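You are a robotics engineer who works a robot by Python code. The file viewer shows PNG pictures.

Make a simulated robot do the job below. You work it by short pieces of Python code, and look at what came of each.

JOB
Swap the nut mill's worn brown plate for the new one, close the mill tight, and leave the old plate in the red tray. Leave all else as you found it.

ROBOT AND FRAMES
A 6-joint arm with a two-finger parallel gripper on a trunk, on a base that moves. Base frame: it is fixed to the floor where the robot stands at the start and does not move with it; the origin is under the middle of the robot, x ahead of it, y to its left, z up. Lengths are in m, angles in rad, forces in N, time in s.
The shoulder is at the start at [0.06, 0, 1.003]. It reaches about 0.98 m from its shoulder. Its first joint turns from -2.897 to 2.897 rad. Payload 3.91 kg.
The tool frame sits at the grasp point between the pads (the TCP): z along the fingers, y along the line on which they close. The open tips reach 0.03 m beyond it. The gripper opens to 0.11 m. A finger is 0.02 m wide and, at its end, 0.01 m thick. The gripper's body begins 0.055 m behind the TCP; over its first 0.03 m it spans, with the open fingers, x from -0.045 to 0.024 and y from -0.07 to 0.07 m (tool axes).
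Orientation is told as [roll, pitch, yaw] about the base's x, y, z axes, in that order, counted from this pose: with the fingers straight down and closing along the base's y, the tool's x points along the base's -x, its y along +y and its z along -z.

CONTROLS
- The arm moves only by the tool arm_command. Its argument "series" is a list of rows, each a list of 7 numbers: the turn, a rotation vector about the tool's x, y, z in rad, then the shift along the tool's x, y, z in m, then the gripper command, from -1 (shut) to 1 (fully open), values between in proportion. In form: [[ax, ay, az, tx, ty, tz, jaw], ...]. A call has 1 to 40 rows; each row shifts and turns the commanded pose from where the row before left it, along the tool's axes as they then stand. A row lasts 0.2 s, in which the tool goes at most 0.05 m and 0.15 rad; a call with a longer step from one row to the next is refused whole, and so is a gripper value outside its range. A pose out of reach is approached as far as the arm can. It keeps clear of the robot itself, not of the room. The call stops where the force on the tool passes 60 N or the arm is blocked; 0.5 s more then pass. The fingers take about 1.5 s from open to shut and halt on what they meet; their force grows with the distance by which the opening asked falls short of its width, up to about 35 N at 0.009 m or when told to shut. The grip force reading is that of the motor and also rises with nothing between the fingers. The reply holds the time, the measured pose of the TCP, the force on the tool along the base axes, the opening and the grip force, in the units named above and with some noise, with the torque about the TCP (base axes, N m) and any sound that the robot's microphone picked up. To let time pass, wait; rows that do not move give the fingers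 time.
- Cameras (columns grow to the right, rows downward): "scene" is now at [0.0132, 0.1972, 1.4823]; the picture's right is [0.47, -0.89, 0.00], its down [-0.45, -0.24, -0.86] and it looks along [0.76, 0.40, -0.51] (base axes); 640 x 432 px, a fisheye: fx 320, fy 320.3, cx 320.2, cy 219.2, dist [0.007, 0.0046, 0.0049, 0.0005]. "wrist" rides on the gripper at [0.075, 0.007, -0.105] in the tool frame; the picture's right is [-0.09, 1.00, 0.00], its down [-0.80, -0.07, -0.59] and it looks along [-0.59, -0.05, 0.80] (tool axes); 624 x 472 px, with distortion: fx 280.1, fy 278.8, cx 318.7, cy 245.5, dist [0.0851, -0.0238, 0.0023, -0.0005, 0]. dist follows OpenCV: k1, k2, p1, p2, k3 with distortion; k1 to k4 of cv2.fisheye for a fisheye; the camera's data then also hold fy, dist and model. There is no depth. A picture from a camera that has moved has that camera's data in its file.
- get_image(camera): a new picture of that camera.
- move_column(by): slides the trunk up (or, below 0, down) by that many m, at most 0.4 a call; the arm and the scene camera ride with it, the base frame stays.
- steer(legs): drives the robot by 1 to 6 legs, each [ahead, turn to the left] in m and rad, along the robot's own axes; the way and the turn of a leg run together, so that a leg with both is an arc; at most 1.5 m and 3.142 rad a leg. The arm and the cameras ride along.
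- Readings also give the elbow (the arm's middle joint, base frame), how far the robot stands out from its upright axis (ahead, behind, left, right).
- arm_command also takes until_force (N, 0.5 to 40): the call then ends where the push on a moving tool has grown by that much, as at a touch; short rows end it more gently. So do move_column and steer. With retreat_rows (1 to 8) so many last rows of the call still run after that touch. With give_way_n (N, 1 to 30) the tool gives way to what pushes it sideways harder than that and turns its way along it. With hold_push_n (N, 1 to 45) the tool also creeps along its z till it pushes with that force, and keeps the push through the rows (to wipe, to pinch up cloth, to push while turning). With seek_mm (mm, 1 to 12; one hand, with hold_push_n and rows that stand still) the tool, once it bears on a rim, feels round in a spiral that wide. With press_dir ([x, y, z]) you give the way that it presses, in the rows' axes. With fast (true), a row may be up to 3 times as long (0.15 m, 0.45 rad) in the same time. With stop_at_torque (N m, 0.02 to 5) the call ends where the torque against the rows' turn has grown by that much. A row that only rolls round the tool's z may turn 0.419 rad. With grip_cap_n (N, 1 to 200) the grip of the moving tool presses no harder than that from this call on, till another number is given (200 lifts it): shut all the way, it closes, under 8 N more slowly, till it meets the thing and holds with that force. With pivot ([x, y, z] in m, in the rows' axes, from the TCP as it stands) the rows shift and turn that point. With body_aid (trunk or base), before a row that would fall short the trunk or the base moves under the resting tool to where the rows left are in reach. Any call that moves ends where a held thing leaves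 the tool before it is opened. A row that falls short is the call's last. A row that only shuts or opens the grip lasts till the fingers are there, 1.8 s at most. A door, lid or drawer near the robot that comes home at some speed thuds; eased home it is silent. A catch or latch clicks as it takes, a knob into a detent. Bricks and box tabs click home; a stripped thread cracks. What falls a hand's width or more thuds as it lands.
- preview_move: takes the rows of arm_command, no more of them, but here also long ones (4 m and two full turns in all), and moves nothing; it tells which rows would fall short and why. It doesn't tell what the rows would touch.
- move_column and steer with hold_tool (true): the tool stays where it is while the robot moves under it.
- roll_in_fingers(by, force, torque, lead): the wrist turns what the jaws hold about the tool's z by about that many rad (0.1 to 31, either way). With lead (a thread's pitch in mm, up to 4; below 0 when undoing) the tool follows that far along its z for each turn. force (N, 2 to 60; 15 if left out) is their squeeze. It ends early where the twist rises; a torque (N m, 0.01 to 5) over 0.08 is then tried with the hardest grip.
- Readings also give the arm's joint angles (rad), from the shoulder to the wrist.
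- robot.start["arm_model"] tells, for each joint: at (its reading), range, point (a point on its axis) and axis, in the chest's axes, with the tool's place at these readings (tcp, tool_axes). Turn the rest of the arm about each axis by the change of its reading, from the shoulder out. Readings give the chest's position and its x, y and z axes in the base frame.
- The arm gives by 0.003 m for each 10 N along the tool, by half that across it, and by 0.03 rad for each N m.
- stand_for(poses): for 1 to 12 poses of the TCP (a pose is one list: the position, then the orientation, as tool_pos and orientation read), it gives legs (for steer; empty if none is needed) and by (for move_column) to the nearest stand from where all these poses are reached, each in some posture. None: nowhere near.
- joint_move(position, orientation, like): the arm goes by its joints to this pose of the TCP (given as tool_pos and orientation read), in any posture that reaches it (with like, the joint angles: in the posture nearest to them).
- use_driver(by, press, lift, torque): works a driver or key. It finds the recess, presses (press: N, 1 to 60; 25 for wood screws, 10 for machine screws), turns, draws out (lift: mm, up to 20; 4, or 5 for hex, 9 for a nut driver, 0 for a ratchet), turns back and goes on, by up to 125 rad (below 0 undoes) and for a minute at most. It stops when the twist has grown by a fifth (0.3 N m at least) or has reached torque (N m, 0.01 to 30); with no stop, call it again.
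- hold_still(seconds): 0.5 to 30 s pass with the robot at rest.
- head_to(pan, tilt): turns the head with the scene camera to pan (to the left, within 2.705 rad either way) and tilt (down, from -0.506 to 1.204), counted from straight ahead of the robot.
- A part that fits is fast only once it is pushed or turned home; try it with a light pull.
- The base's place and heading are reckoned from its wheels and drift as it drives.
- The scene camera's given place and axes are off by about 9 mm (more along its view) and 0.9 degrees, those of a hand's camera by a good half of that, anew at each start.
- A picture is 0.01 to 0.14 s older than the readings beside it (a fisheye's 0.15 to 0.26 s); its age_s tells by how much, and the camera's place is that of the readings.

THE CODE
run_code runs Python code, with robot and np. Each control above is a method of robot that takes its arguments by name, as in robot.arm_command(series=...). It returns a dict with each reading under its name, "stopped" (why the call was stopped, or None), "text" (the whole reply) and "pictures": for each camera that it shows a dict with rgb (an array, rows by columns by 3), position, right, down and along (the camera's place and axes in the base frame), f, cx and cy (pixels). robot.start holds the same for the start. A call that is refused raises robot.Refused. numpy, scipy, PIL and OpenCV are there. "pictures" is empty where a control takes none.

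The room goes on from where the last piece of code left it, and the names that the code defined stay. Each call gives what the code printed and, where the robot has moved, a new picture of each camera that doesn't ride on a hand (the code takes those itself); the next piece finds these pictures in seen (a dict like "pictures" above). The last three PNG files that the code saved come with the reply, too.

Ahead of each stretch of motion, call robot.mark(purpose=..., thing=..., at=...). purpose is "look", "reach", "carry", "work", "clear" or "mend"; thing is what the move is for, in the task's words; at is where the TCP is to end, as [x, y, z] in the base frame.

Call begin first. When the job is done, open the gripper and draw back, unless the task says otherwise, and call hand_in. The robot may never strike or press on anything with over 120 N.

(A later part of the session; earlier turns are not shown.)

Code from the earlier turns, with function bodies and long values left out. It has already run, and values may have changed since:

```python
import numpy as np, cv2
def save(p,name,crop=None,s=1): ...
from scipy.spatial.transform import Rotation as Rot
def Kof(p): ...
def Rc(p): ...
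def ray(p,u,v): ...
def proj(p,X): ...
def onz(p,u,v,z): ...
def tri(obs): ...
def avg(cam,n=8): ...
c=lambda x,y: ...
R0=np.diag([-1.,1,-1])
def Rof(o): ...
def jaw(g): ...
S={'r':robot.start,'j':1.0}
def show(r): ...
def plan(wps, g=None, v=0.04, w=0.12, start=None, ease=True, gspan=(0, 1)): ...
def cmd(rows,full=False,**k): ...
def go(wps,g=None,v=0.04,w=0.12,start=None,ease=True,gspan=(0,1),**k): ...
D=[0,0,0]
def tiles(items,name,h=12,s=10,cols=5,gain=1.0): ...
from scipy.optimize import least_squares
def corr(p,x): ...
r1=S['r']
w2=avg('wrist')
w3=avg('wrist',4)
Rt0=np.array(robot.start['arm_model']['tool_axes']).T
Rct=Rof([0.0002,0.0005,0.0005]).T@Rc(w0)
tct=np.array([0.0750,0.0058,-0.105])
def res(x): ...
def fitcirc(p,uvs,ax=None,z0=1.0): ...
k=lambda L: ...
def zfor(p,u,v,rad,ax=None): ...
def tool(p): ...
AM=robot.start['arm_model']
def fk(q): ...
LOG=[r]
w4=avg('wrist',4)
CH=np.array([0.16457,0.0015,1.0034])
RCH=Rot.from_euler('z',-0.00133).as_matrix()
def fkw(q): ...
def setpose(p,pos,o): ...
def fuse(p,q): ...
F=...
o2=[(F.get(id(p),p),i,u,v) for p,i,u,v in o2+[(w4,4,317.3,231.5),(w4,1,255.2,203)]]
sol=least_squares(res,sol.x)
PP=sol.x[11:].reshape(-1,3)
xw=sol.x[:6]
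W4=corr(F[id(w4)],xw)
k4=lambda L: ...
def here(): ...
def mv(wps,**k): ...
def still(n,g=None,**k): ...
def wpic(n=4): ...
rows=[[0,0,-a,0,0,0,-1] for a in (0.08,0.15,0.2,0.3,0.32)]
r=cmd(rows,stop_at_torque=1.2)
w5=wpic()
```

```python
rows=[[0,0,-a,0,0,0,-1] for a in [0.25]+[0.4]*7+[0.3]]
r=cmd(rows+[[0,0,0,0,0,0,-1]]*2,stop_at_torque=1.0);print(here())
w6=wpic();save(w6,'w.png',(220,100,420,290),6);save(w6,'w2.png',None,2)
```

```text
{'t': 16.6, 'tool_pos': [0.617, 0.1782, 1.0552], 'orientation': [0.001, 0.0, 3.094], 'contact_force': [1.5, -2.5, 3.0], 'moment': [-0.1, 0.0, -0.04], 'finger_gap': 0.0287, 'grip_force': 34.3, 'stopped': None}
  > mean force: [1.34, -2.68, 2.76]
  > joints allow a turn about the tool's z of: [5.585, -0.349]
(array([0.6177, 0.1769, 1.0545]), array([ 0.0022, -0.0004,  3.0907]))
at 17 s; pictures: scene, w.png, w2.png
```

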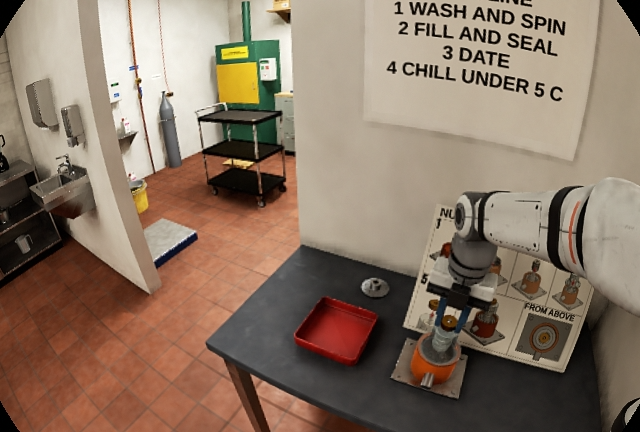

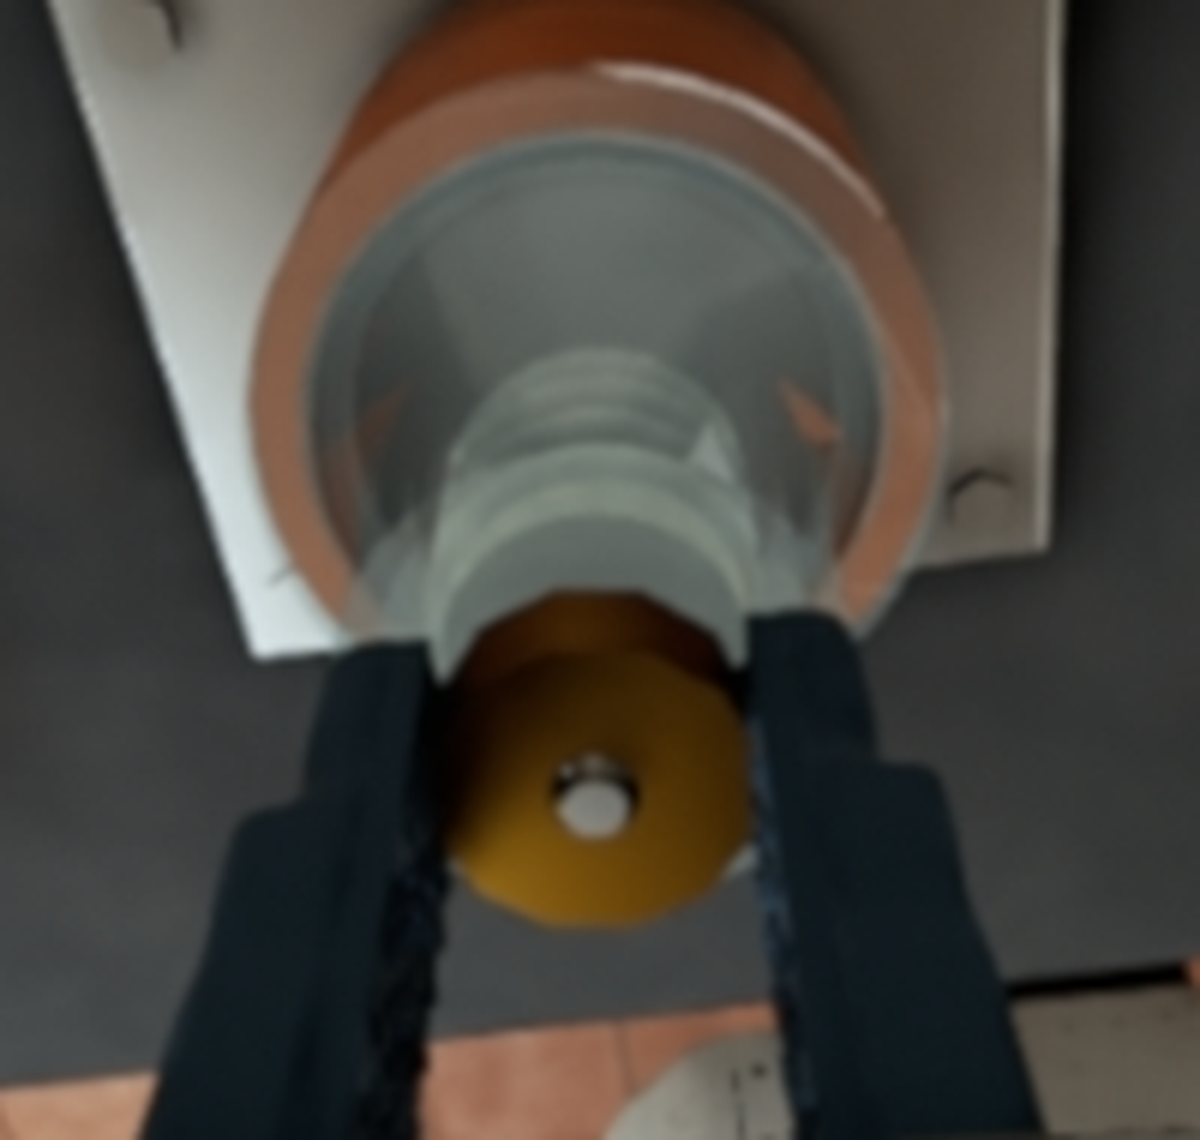

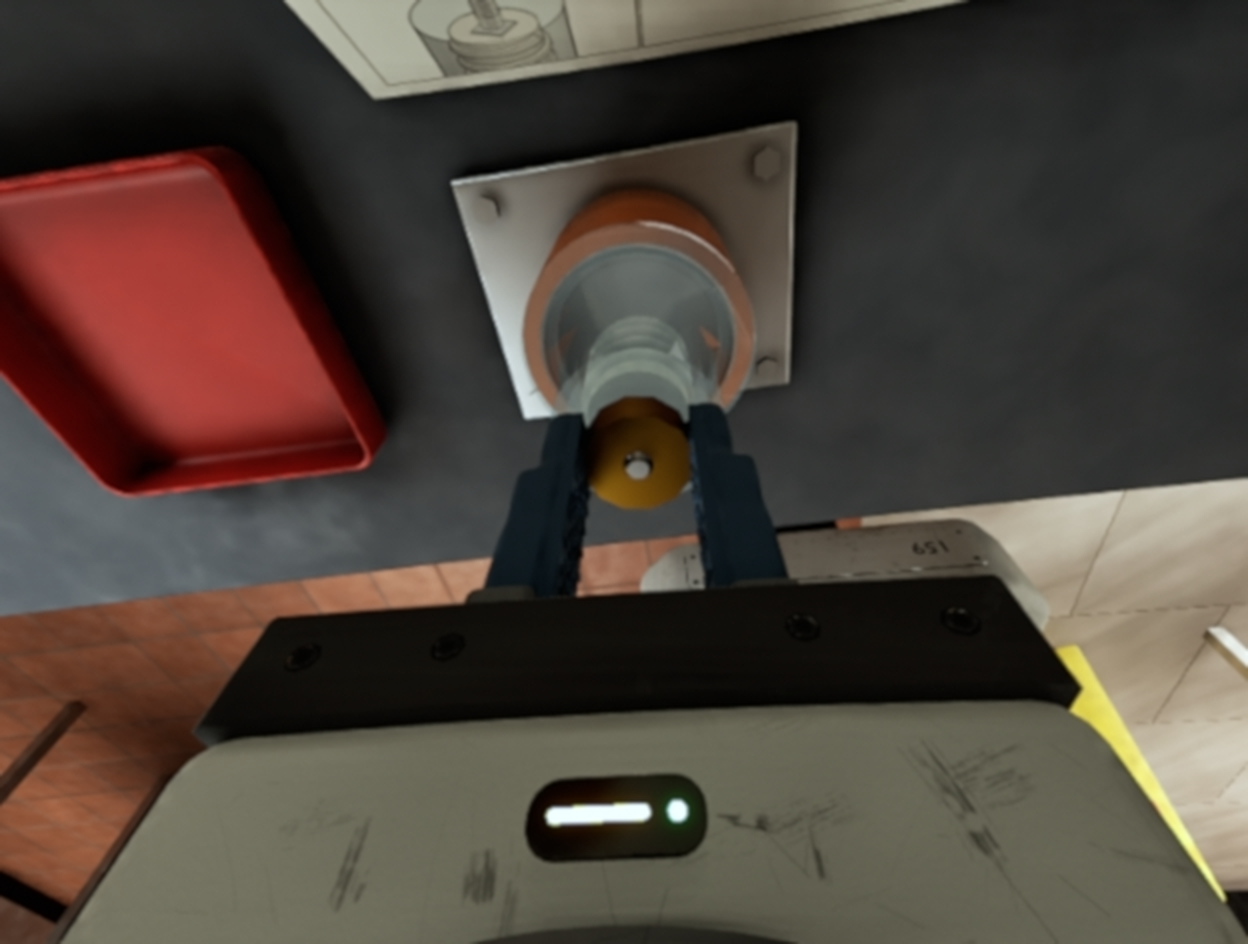

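```python
q6=S['r']['joint angles']
r=robot.roll_in_fingers(by=-18.85,force=20,lead=-1.5);S['r']=r;print(r['text']);print(here())
S['j']=jaw(r['finger_gap'])
w7=wpic();save(w7,'w.png',(220,100,420,290),6)
```

```text
t: 59.9
tool_pos: [0.6167, 0.1774, 1.0594]
orientation: [-0.01, -0.008, 3.095]
contact_force: [0.2, 0.6, -0.8]
mean force: [-0.52, -0.23, -2.11]
moment: [0.05, 0.02, -0.02]
finger_gap: 0.0455
grip_force: 0.1
joint angles: [-0.414, 0.112, 0.0, 1.922, 0.016, 1.108, -2.688]
elbow: [0.3018, 0.0352, 1.3937]
trunk travel left (down, up): [-0.428, 0.182]
robot x, y, heading: [0.1641, 0.0, -0.005]
stands out: [0.557, 0.26, 0.277, 0.263]
chest position: [0.1646, 0.0015, 1.0034]
chest axes: [[1.0, 0.0014, -0.0001], [-0.0014, 1.0, -0.0001], [0.0001, 0.0001, 1.0]]
head pan, tilt: [0.483, 0.531]
fingers rolled: -18.85
strokes: 7
(array([0.6173, 0.1766, 1.0603]), array([-0.0127, -0.0067,  3.0937]))
at 60 s; pictures: scene, w.png
```

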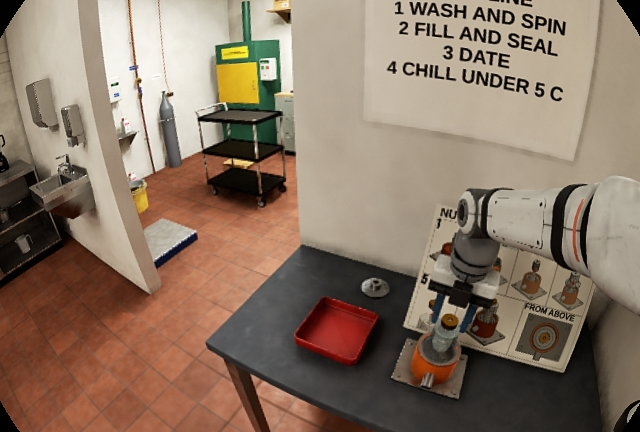

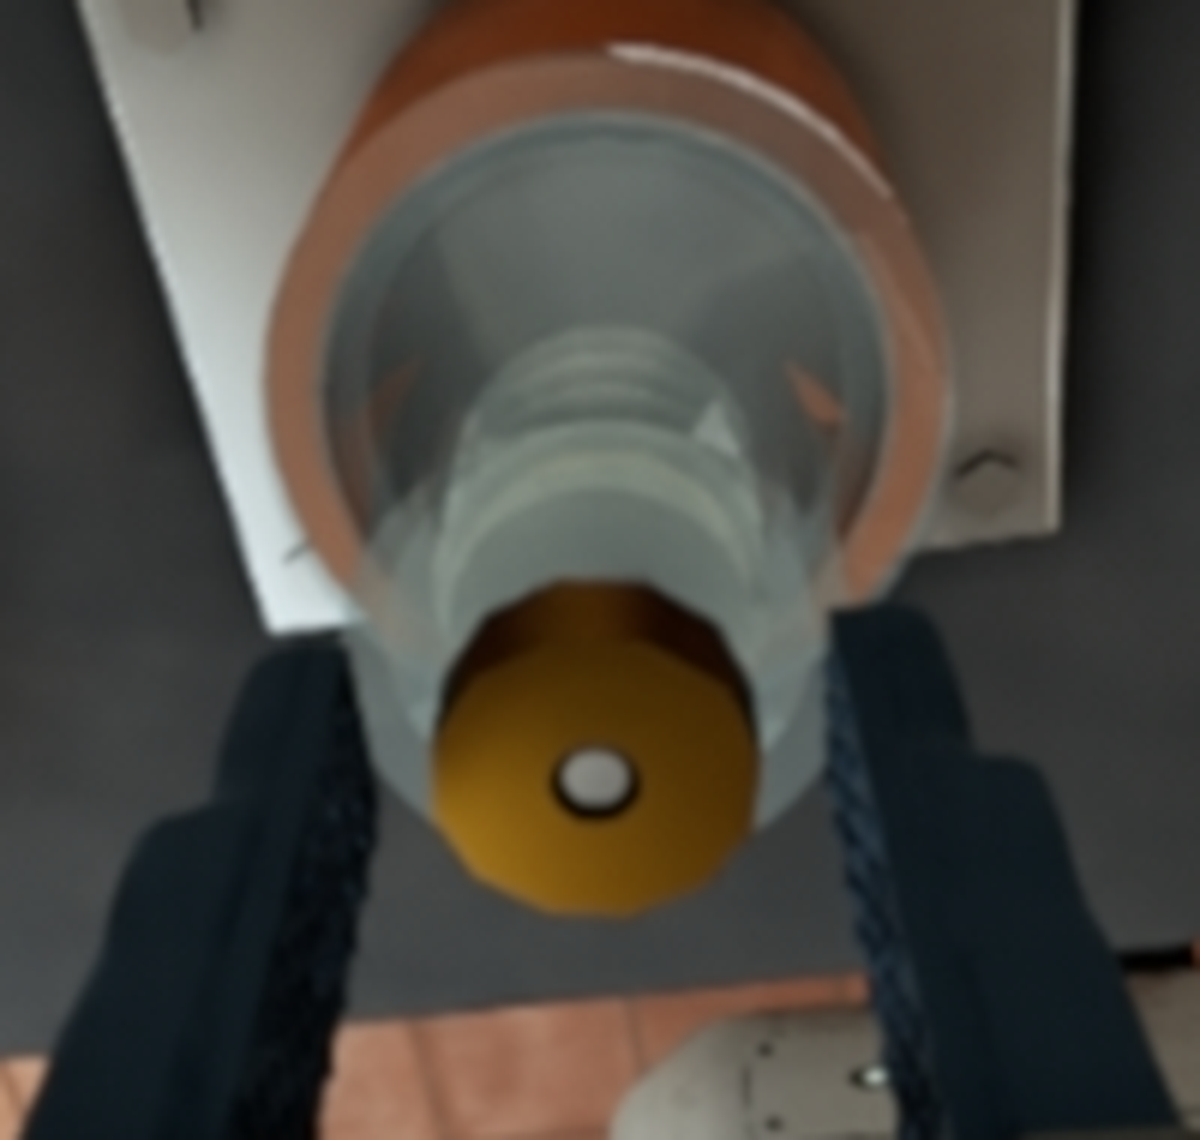

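```python
AX=np.array([0.6173,0.1764]);LEAD=0.00125
def yawnow():
    q=S['r']['joint angles'];y=here()[1][2];e=-q[0]-q[6];return y+2*np.pi*np.round((e-y)/(2*np.pi))
def rollrows(a,dz,j,lead_in=True):
    # a: turn about tool z, dz: shift along tool z
    n=int(np.ceil(abs(a)/0.415+0.5));wt=np.ones(n);wt[-1]=0.5 if n>1 else 1
    wt/=wt.sum();return [[0,0,float(a*x),0,0,float(dz*x),j] for x in wt]
def fixrow(pos,dyaw,j):
    p,o=here();R=Rof(o);R1=Rof([0,0,o[2]+dyaw])
    return [float(x) for x in [*Rot.from_matrix(R.T@R1).as_rotvec(),*(R.T@(np.array(pos)-p)),j]]
turns=3.70
def undo(y0,y1,first=False):
    global turns
    jo=jaw(0.040);y=yawnow()
    rows=[] if first else [[0,0,0,0,0,0,jo]]
    rows+=[fixrow([*AX,1.0536+LEAD*turns],-0.14,jo)]+rollrows(y-0.14-y0,0,jo)+[[0,0,0,0,0,0,-1]]
    t=(y1-y0)/2/np.pi
    f=rollrows(-(y1-y0),-LEAD*t,-1)
    for row in f[-3:]: row[5]-=0.0003
    r=robot.arm_command(series=rows+f+[[0,0,0,0,0,0,-1]]*2);S['r']=r;S['j']=-1
    turns+=t
    print(round(turns,2),r['t'],r['mean force'],r['moment'],r['finger_gap'],r['stopped'],*here(),r.get('sound'))
    return r
r=undo(3.094-5.236,3.28,True)
print(r['text'])
w8=wpic();save(w8,'w.png',(220,100,420,290),6)
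```

```text
4.56 66.8 [2.31, 0.45, -0.71] [0.04, -0.06, -0.02] 0.0307 None [0.6173 0.1762 1.0594] [ 0.0004  0.0049 -3.0015] None
t: 66.8
tool_pos: [0.6169, 0.1775, 1.0589]
orientation: [0.0, 0.006, -2.999]
contact_force: [1.8, 0.4, -1.1]
mean force: [2.31, 0.45, -0.71]
moment: [0.04, -0.06, -0.02]
finger_gap: 0.0307
grip_force: 35.1
joint angles: [-0.421, 0.11, 0.0, 1.927, -0.002, 1.1, -2.861]
elbow: [0.3003, 0.0339, 1.3965]
joints allow a turn about the tool's z of: [5.76, 0.0]
trunk travel left (down, up): [-0.428, 0.182]
robot x, y, heading: [0.1641, 0.0, -0.005]
stands out: [0.554, 0.26, 0.277, 0.263]
chest position: [0.1648, 0.0016, 1.0034]
chest axes: [[1.0, 0.0014, -0.0004], [-0.0014, 1.0, -0.0001], [0.0004, 0.0001, 1.0]]
head pan, tilt: [0.483, 0.531]
at 67 s; pictures: scene, w.png
```

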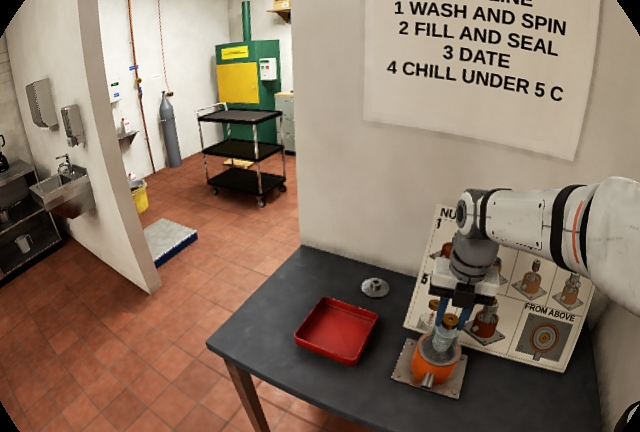

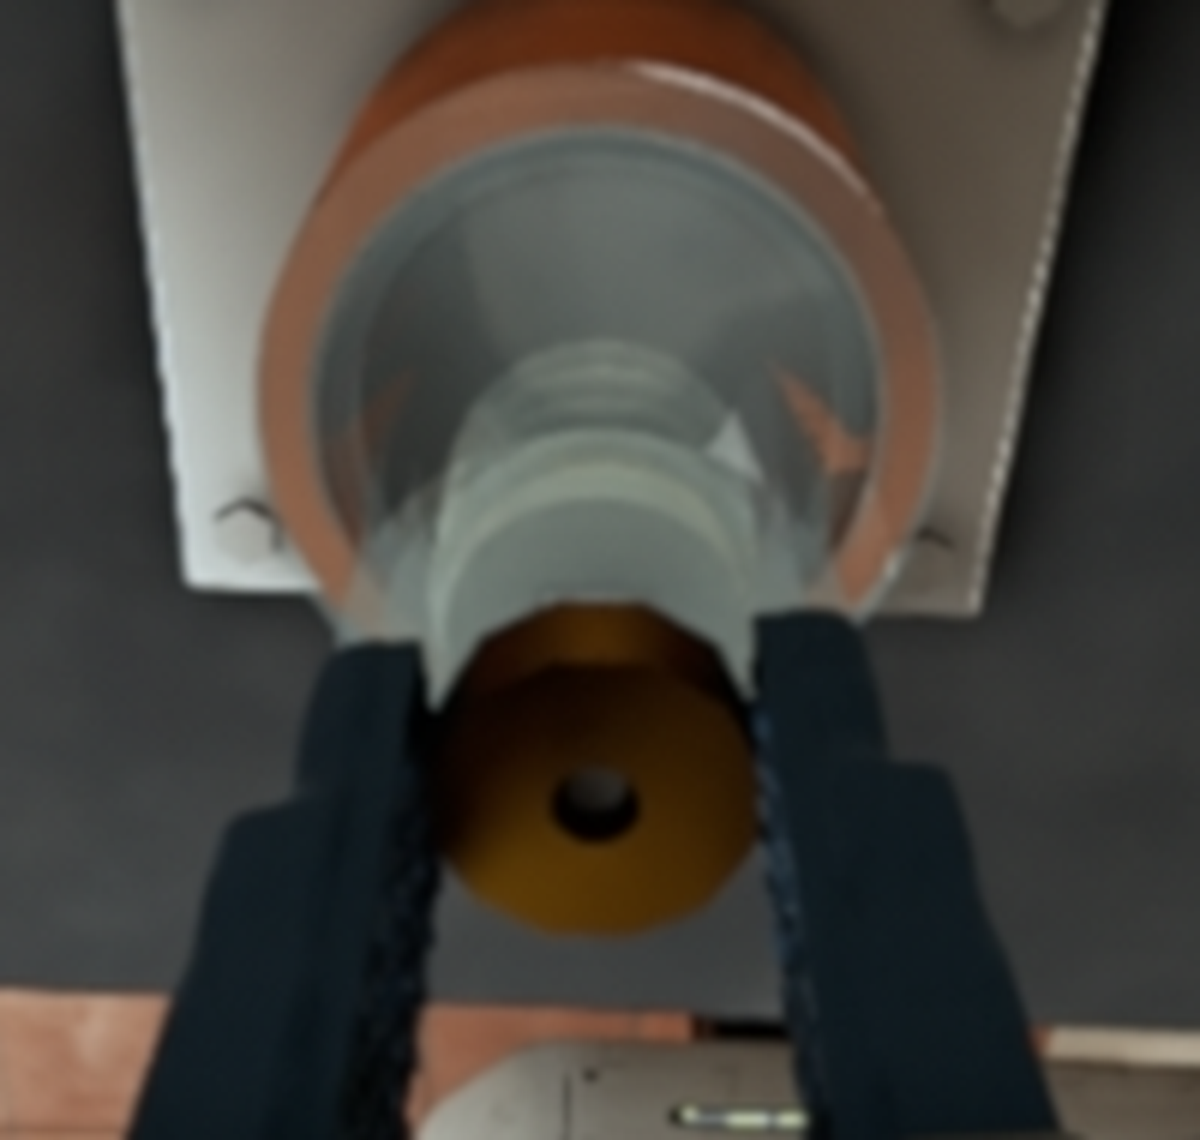

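```python
rows=[[0,0,0,0,0,-d,-1] for d in (0.001,0.001,0.0015,0.002,0.003,0.005,0.005,0.005)]
r=cmd(rows,until_force=4);print(here())
w9=wpic();save(w9,'w.png',(220,100,420,290),6)
```

```text
{'t': 68.5, 'tool_pos': [0.6167, 0.1768, 1.0678], 'orientation': [-0.002, 0.006, -3.001], 'contact_force': [1.8, 0.7, 0.2], 'moment': [0.05, -0.06, -0.02], 'finger_gap': 0.0307, 'grip_force': 34.3, 'stopped': "stopped in row 6: the force on the tool changed by as much as was asked; the commanded pose now lies on the row's line, as far along as the tool got"}
  > joints allow a turn about the tool's z of: [5.76, 0.0]
  > stopped in row 6: the force on the tool changed by as much as was asked; the commanded pose now lies on the row's line, as far along as the tool got
(array([0.6172, 0.1766, 1.0666]), array([-0.0018,  0.0063, -3.0044]))
at 69 s; pictures: scene, w.png
```

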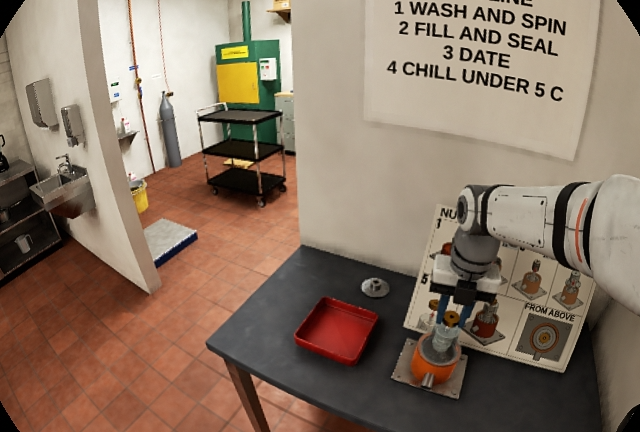

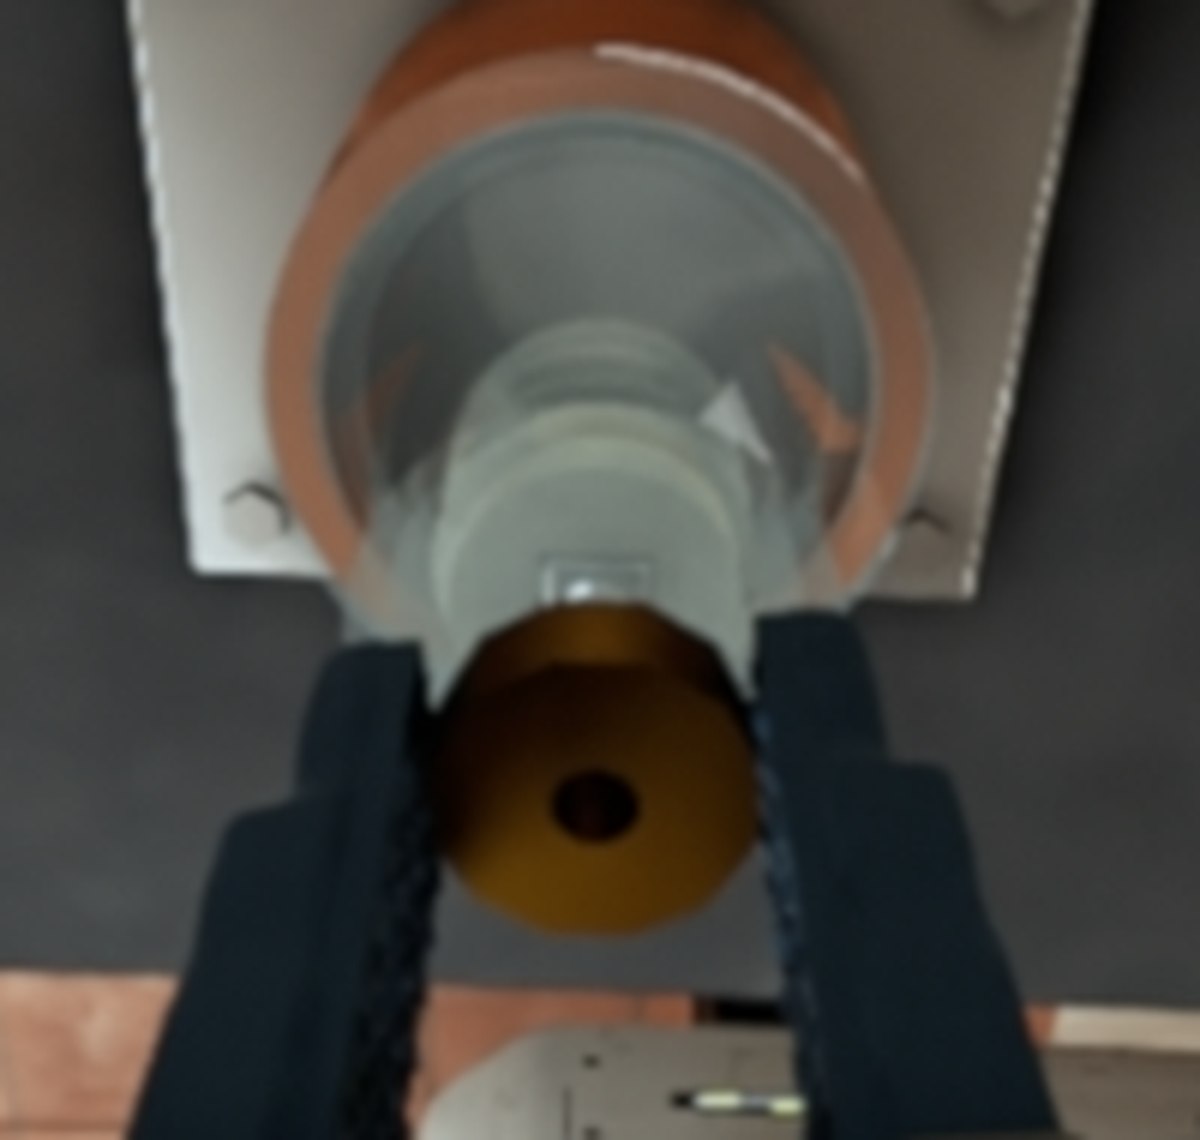

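```python
NUT=[0.535,0.04]
robot.mark(purpose='carry',thing='brass nut: set it aside on the table',at=[*NUT,0.907])
y=yawnow()
r=mv([([0.6177,0.1767,1.069],[0,0,y]),([0.6177,0.1767,1.09],[0,0,y])],v=0.008,until_force=10)
if not r['stopped']:
    rows=plan([([0.60,0.14,1.095],[0,0,y-0.3]),([0.55,0.06,1.05],[0,0,y-0.9]),([*NUT,0.97],[0,0,1.85]),([*NUT,0.925],[0,0,1.71])],start=here(),w=0.135)
    t=robot.preview_move(series=rows)['text'];print(t)
    if 'every row' in t:
        r=cmd(rows);print(here())
w10=wpic();save(w10,'w.png',None,2)
```

```text
{'t': 70.0, 'tool_pos': [0.6188, 0.1762, 1.0879], 'orientation': [0.003, -0.007, -3.002], 'contact_force': [-0.5, -0.2, -1.7], 'moment': [0.04, -0.01, 0.0], 'finger_gap': 0.0307, 'grip_force': 34.7, 'stopped': None}
  > joints allow a turn about the tool's z of: [5.76, 0.0]
   fk [0.6177 0.1755 1.0883] [ 0.0038 -0.0066 -3.0037]
every row is in reach
{'t': 73.2, 'tool_pos': [0.535, 0.0408, 0.9219], 'orientation': [0.001, -0.003, 1.714], 'contact_force': [-0.5, 0.1, -0.7], 'moment': [-0.02, 0.01, 0.01], 'finger_gap': 0.0307, 'grip_force': 35.1, 'stopped': None}
  > joints allow a turn about the tool's z of: [4.538, -1.396]
(array([0.5351, 0.0413, 0.9236]), array([ 0.0014, -0.003 ,  1.7118]))
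at 73 s; pictures: scene, w.png
```

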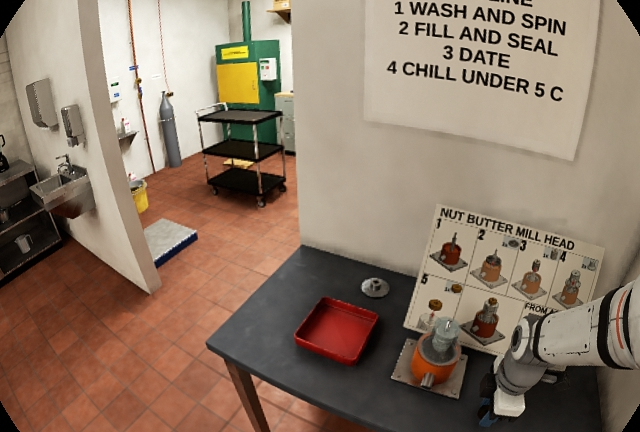

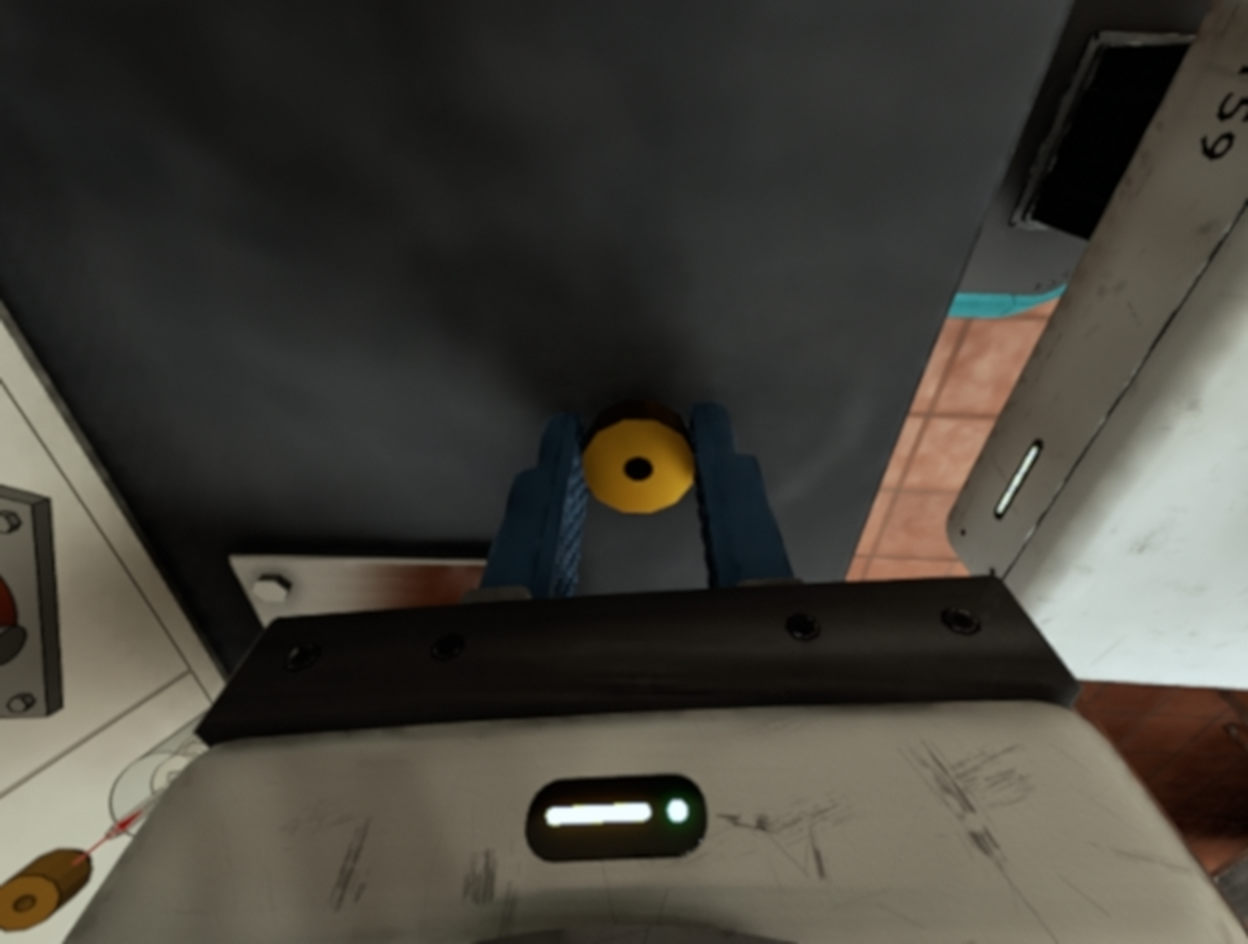

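```python
s10=avg('scene');save(s10,'a.png',(380,195,610,405),5)
def down(ds,f=3,j=None,**k):
    j=S['j'] if j is None else j
    r=cmd([[0,0,0,0,0,d,j] for d in ds],until_force=f,**k);print('   fk',*here());return r
r=down([0.005,0.004]+[0.002]*9,3)
nut_pose=here()
```

```text
{'t': 74.9, 'tool_pos': [0.5341, 0.0408, 0.9102], 'orientation': [0.001, -0.002, 1.716], 'contact_force': [-0.2, -0.9, -0.6], 'moment': [0.0, 0.02, -0.02], 'finger_gap': 0.0307, 'grip_force': 35.4, 'stopped': "stopped in row 6: the force on the tool changed by as much as was asked; the commanded pose now lies on the row's line, as far along as the tool got"}
  > joints allow a turn about the tool's z of: [4.538, -1.396]
  > stopped in row 6: the force on the tool changed by as much as was asked; the commanded pose now lies on the row's line, as far along as the tool got
   fk [0.5345 0.0416 0.9113] [ 0.0014 -0.0017  1.7133]
at 75 s; pictures: scene, a.png
```

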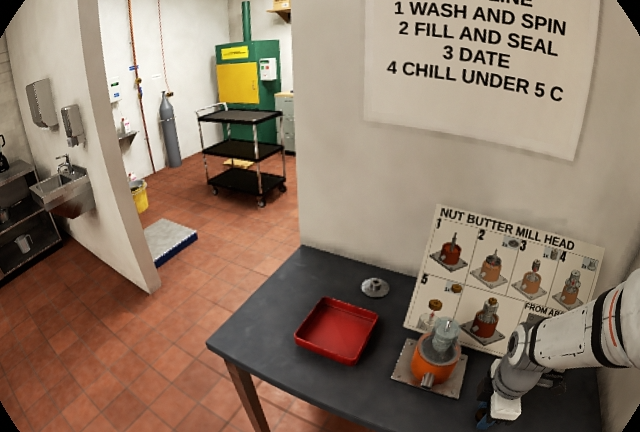

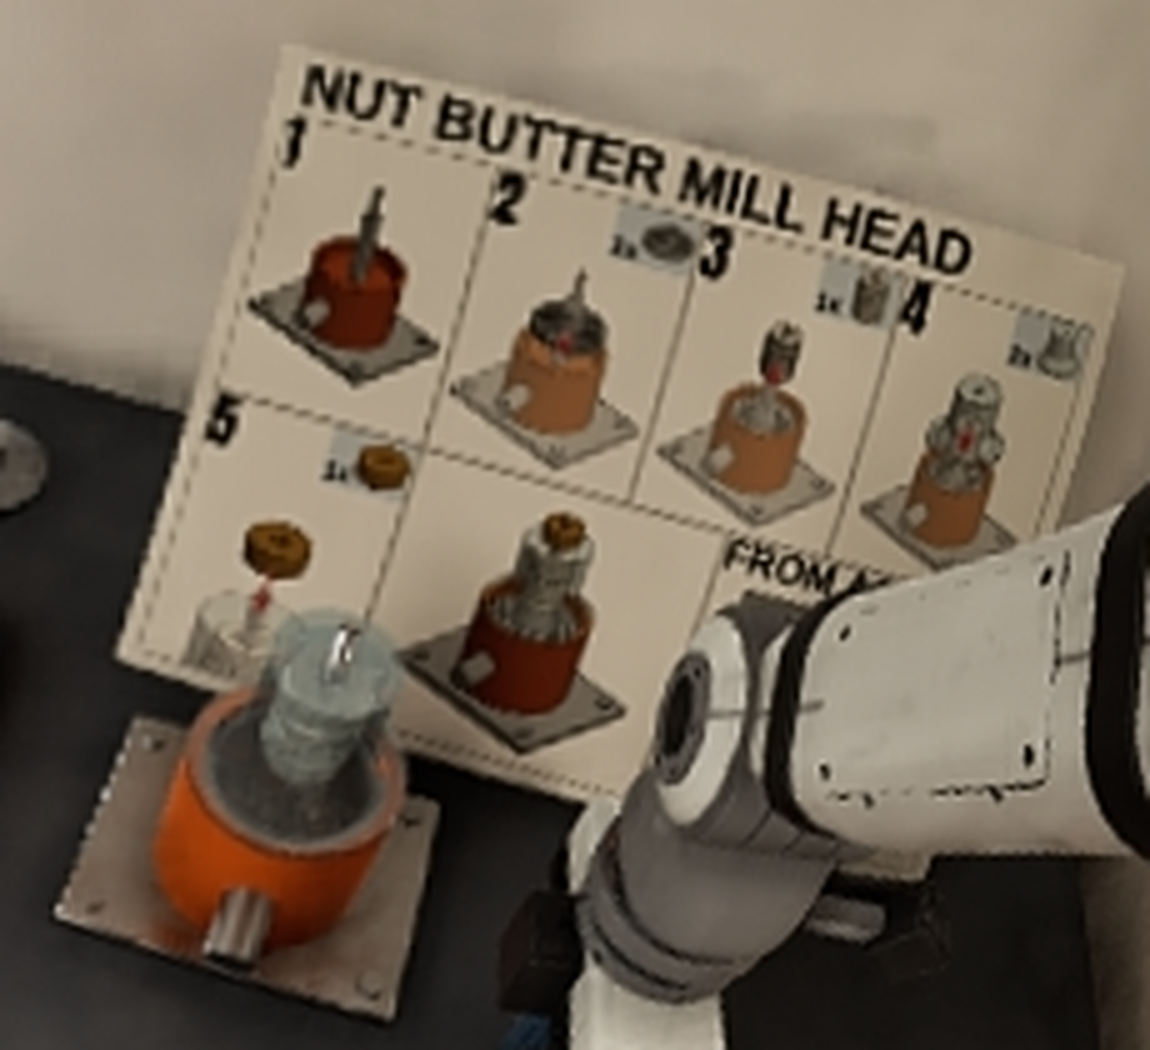

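```python
robot.mark(purpose='clear',thing='brass nut',at=[0.5345,0.0416,0.911])
r=still(1,g=0.045)
wn=wpic();nut_q=r['joint angles']
robot.mark(purpose='reach',thing='clear cover of the mill',at=[*AX,1.022])
r=mv([([0.535,0.042,0.95],[0,0,1.65]),([0.55,0.065,1.05],[0,0,1.15]),([0.59,0.13,1.09],[0,0,0.55]),([*AX,1.085],[0,0,0.1]),([*AX,1.06],D)],g=0.078,w=0.13,gspan=(0.1,0.7))
w11=wpic();save(w11,'w.png',(220,100,420,290),6);save(wn,'w2.png',(220,100,420,290),4)
print(proj(w11,[*AX,1.036]))
```

```text
{'t': 75.4, 'tool_pos': [0.5341, 0.0408, 0.91], 'orientation': [0.001, -0.002, 1.716], 'contact_force': [1.0, -0.3, -0.9], 'moment': [0.0, 0.03, -0.03], 'finger_gap': 0.0447, 'grip_force': 0.0, 'stopped': None}
  > mean force: [0.19, 0.09, -0.03]
  > joints allow a turn about the tool's z of: [4.538, -1.396]
   fk [0.5347 0.0416 0.9113] [ 0.0004 -0.0017  1.7133]
{'t': 79.0, 'tool_pos': [0.6191, 0.1752, 1.0587], 'orientation': [-0.001, -0.005, -0.002], 'contact_force': [0.9, 0.2, 0.2], 'moment': [0.02, 0.02, -0.01], 'finger_gap': 0.0777, 'grip_force': 0.1, 'stopped': None}
  > joints allow a turn about the tool's z of: [2.443, -3.316]
   fk [0.6194 0.1747 1.06  ] [-0.0018 -0.0069 -0.006 ]
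[[321.0133 225.164 ]]
at 79 s; pictures: scene, w.png, w2.png
```

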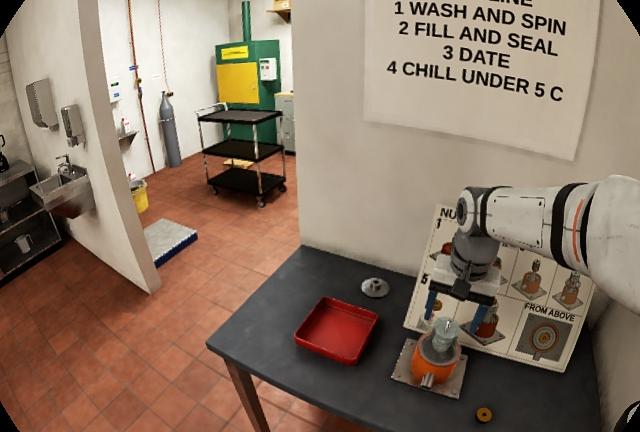

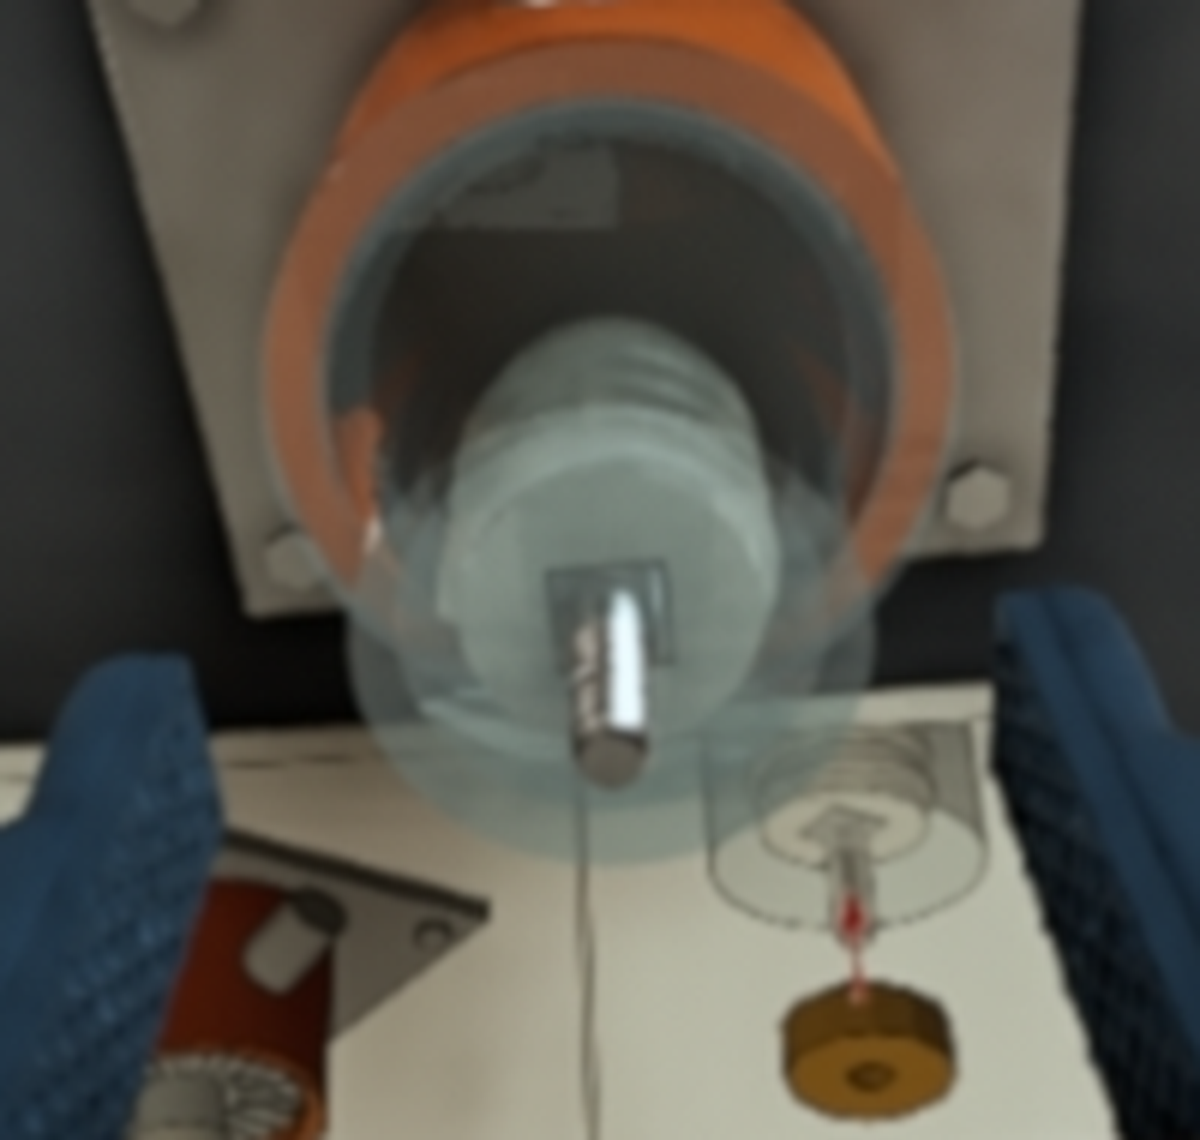

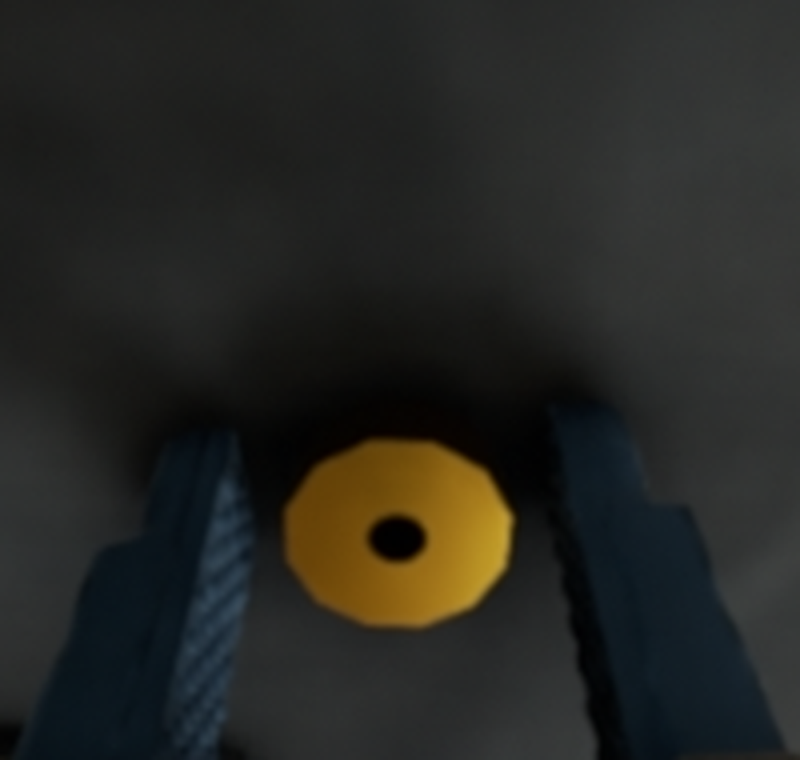

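```python
r=mv([([*AX,1.026],D)],g=0.066,v=0.015)
r=mv([([*AX,1.022],D)],g=0.057)
r=still(1,g=0,grip_cap_n=25)
cov_pose=here()
w12=wpic();save(w12,'w.png',(200,90,440,300),5)
```

```text
{'t': 80.5, 'tool_pos': [0.6147, 0.1778, 1.0246], 'orientation': [0.001, 0.006, 0.007], 'contact_force': [0.1, 1.0, -0.6], 'moment': [0.03, 0.02, -0.05], 'finger_gap': 0.0672, 'grip_force': 0.2, 'stopped': None}
  > joints allow a turn about the tool's z of: [2.443, -3.316]
   fk [0.6148 0.1773 1.0253] [-0.0006  0.0056  0.0047]
{'t': 81.2, 'tool_pos': [0.6194, 0.1769, 1.0221], 'orientation': [-0.001, 0.007, -0.002], 'contact_force': [0.6, -0.2, 0.4], 'moment': [0.0, -0.02, 0.01], 'finger_gap': 0.0573, 'grip_force': 0.1, 'stopped': None}
  > joints allow a turn about the tool's z of: [2.443, -3.316]
   fk [0.6185 0.1768 1.0224] [ 0.0005  0.0051 -0.0048]
{'t': 82.3, 'tool_pos': [0.6195, 0.177, 1.0222], 'orientation': [0.001, 0.005, -0.002], 'contact_force': [-0.7, 0.6, 0.3], 'moment': [0.01, -0.01, 0.01], 'finger_gap': 0.0537, 'grip_force': 20.9, 'stopped': None}
  > mean force: [-0.02, 0.18, 0.42]
  > joints allow a turn about the tool's z of: [2.443, -3.316]
   fk [0.6186 0.1769 1.0228] [ 0.0013  0.0032 -0.0048]
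at 82 s; pictures: scene, w.png
```

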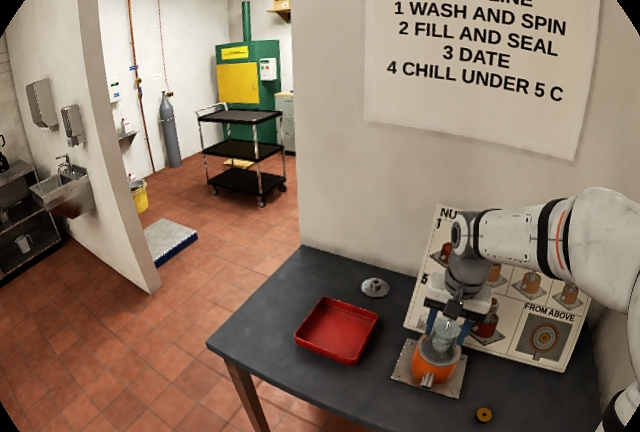

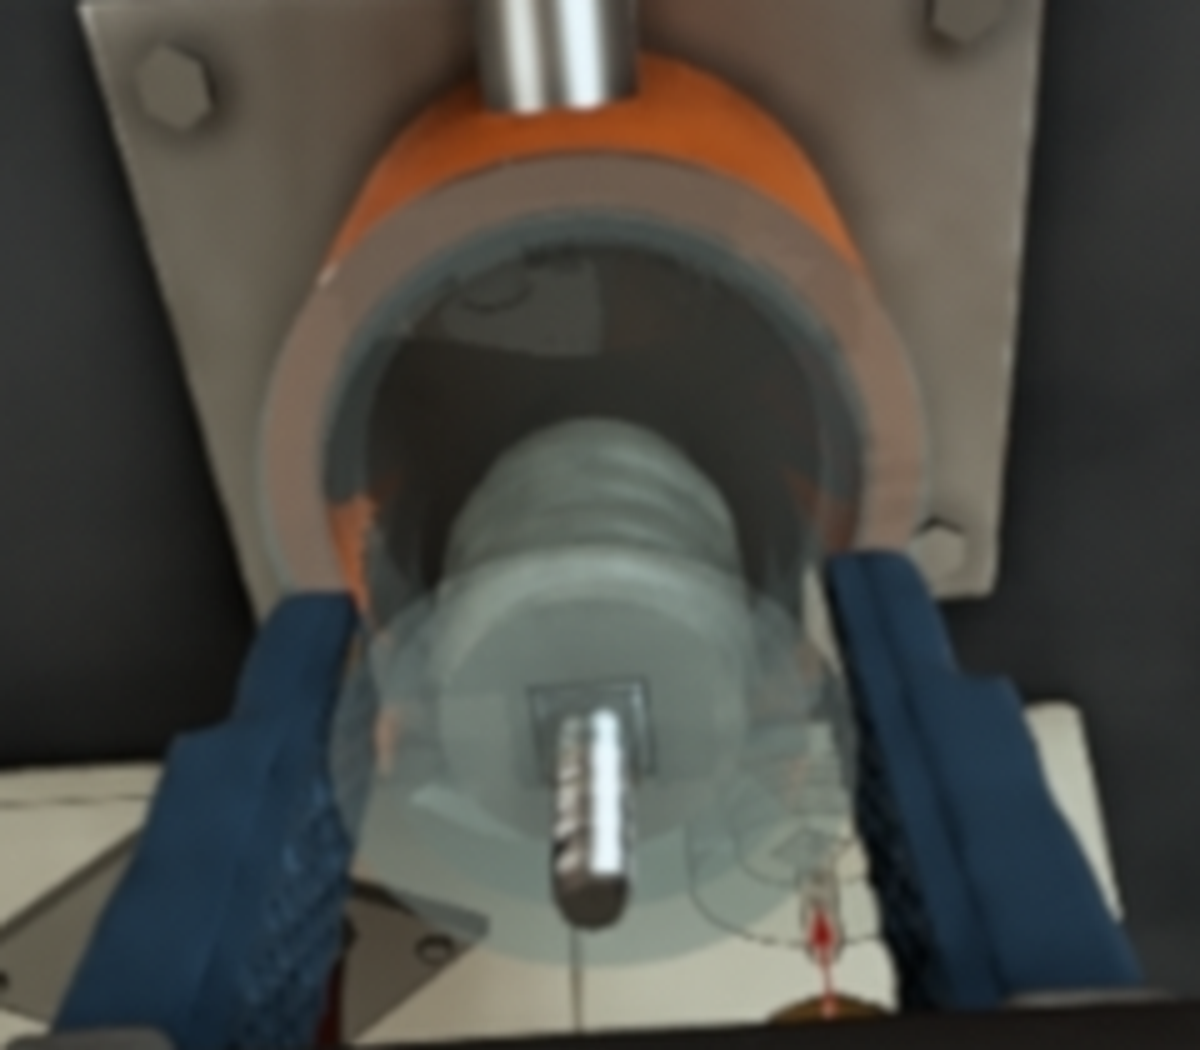

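```python
S['C']=[np.array([0.6183,0.1765,1.0226]),np.array([0.0005,0.001,-0.003])]
def blend(a=0.3):
    p,o=here();o=o.copy();o[2]=yawnow()
    S['C']=[S['C'][0]+a*(p-S['C'][0]),S['C'][1]+a*(o-S['C'][1])]
def mc(wps,a=0.3,**k):
    r=go(wps,start=S['C'],**k);S['C']=[np.array(wps[-1][0],float),np.array(wps[-1][1],float)]
    if r['stopped']: S['C'][0][2]=here()[0][2]
    blend(a);print('   fk',*here(),' C',*S['C']);return r
def dn(ds,f=3,**k):
    r=down(ds,f,**k);S['C'][0][2]=here()[0][2];return r
COV=[0.605,-0.07]
robot.mark(purpose='carry',thing='clear cover: set it aside on the table',at=[*COV,0.958])
r=mc([([0.6182,0.1765,1.045],D)],v=0.005,until_force=8)
w13=wpic();save(w13,'w.png',(200,90,440,300),5)
if not r['stopped']:
    r=mc([([0.6182,0.1765,1.135],D)],v=0.025)
w14=wpic();save(w14,'w2.png',None,2);save(avg('scene',3),'a.png',(380,250,520,405),6)
```

```text
{'t': 84.2, 'tool_pos': [0.6193, 0.1764, 1.0455], 'orientation': [-0.001, 0.007, -0.002], 'contact_force': [-0.2, -0.1, -0.8], 'moment': [0.02, -0.01, 0.01], 'finger_gap': 0.0537, 'grip_force': 20.5, 'stopped': None}
  > joints allow a turn about the tool's z of: [2.443, -3.316]
   fk [0.6188 0.176  1.0464] [ 0.001   0.0042 -0.0067]  C [0.6184 0.1763 1.0454] [ 0.0003  0.0013 -0.002 ]
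{'t': 85.9, 'tool_pos': [0.6185, 0.1746, 1.1348], 'orientation': [0.002, 0.003, 0.008], 'contact_force': [-0.5, -0.3, -0.7], 'moment': [0.0, 0.02, 0.03], 'finger_gap': 0.0537, 'grip_force': 20.7, 'stopped': None}
  > joints allow a turn about the tool's z of: [2.443, -3.316]
   fk [0.618  0.1755 1.1351] [0.0008 0.003  0.0033]  C [0.6181 0.1762 1.135 ] [0.0002 0.0009 0.001 ]
at 86 s; pictures: scene, w.png, w2.png, a.png
```

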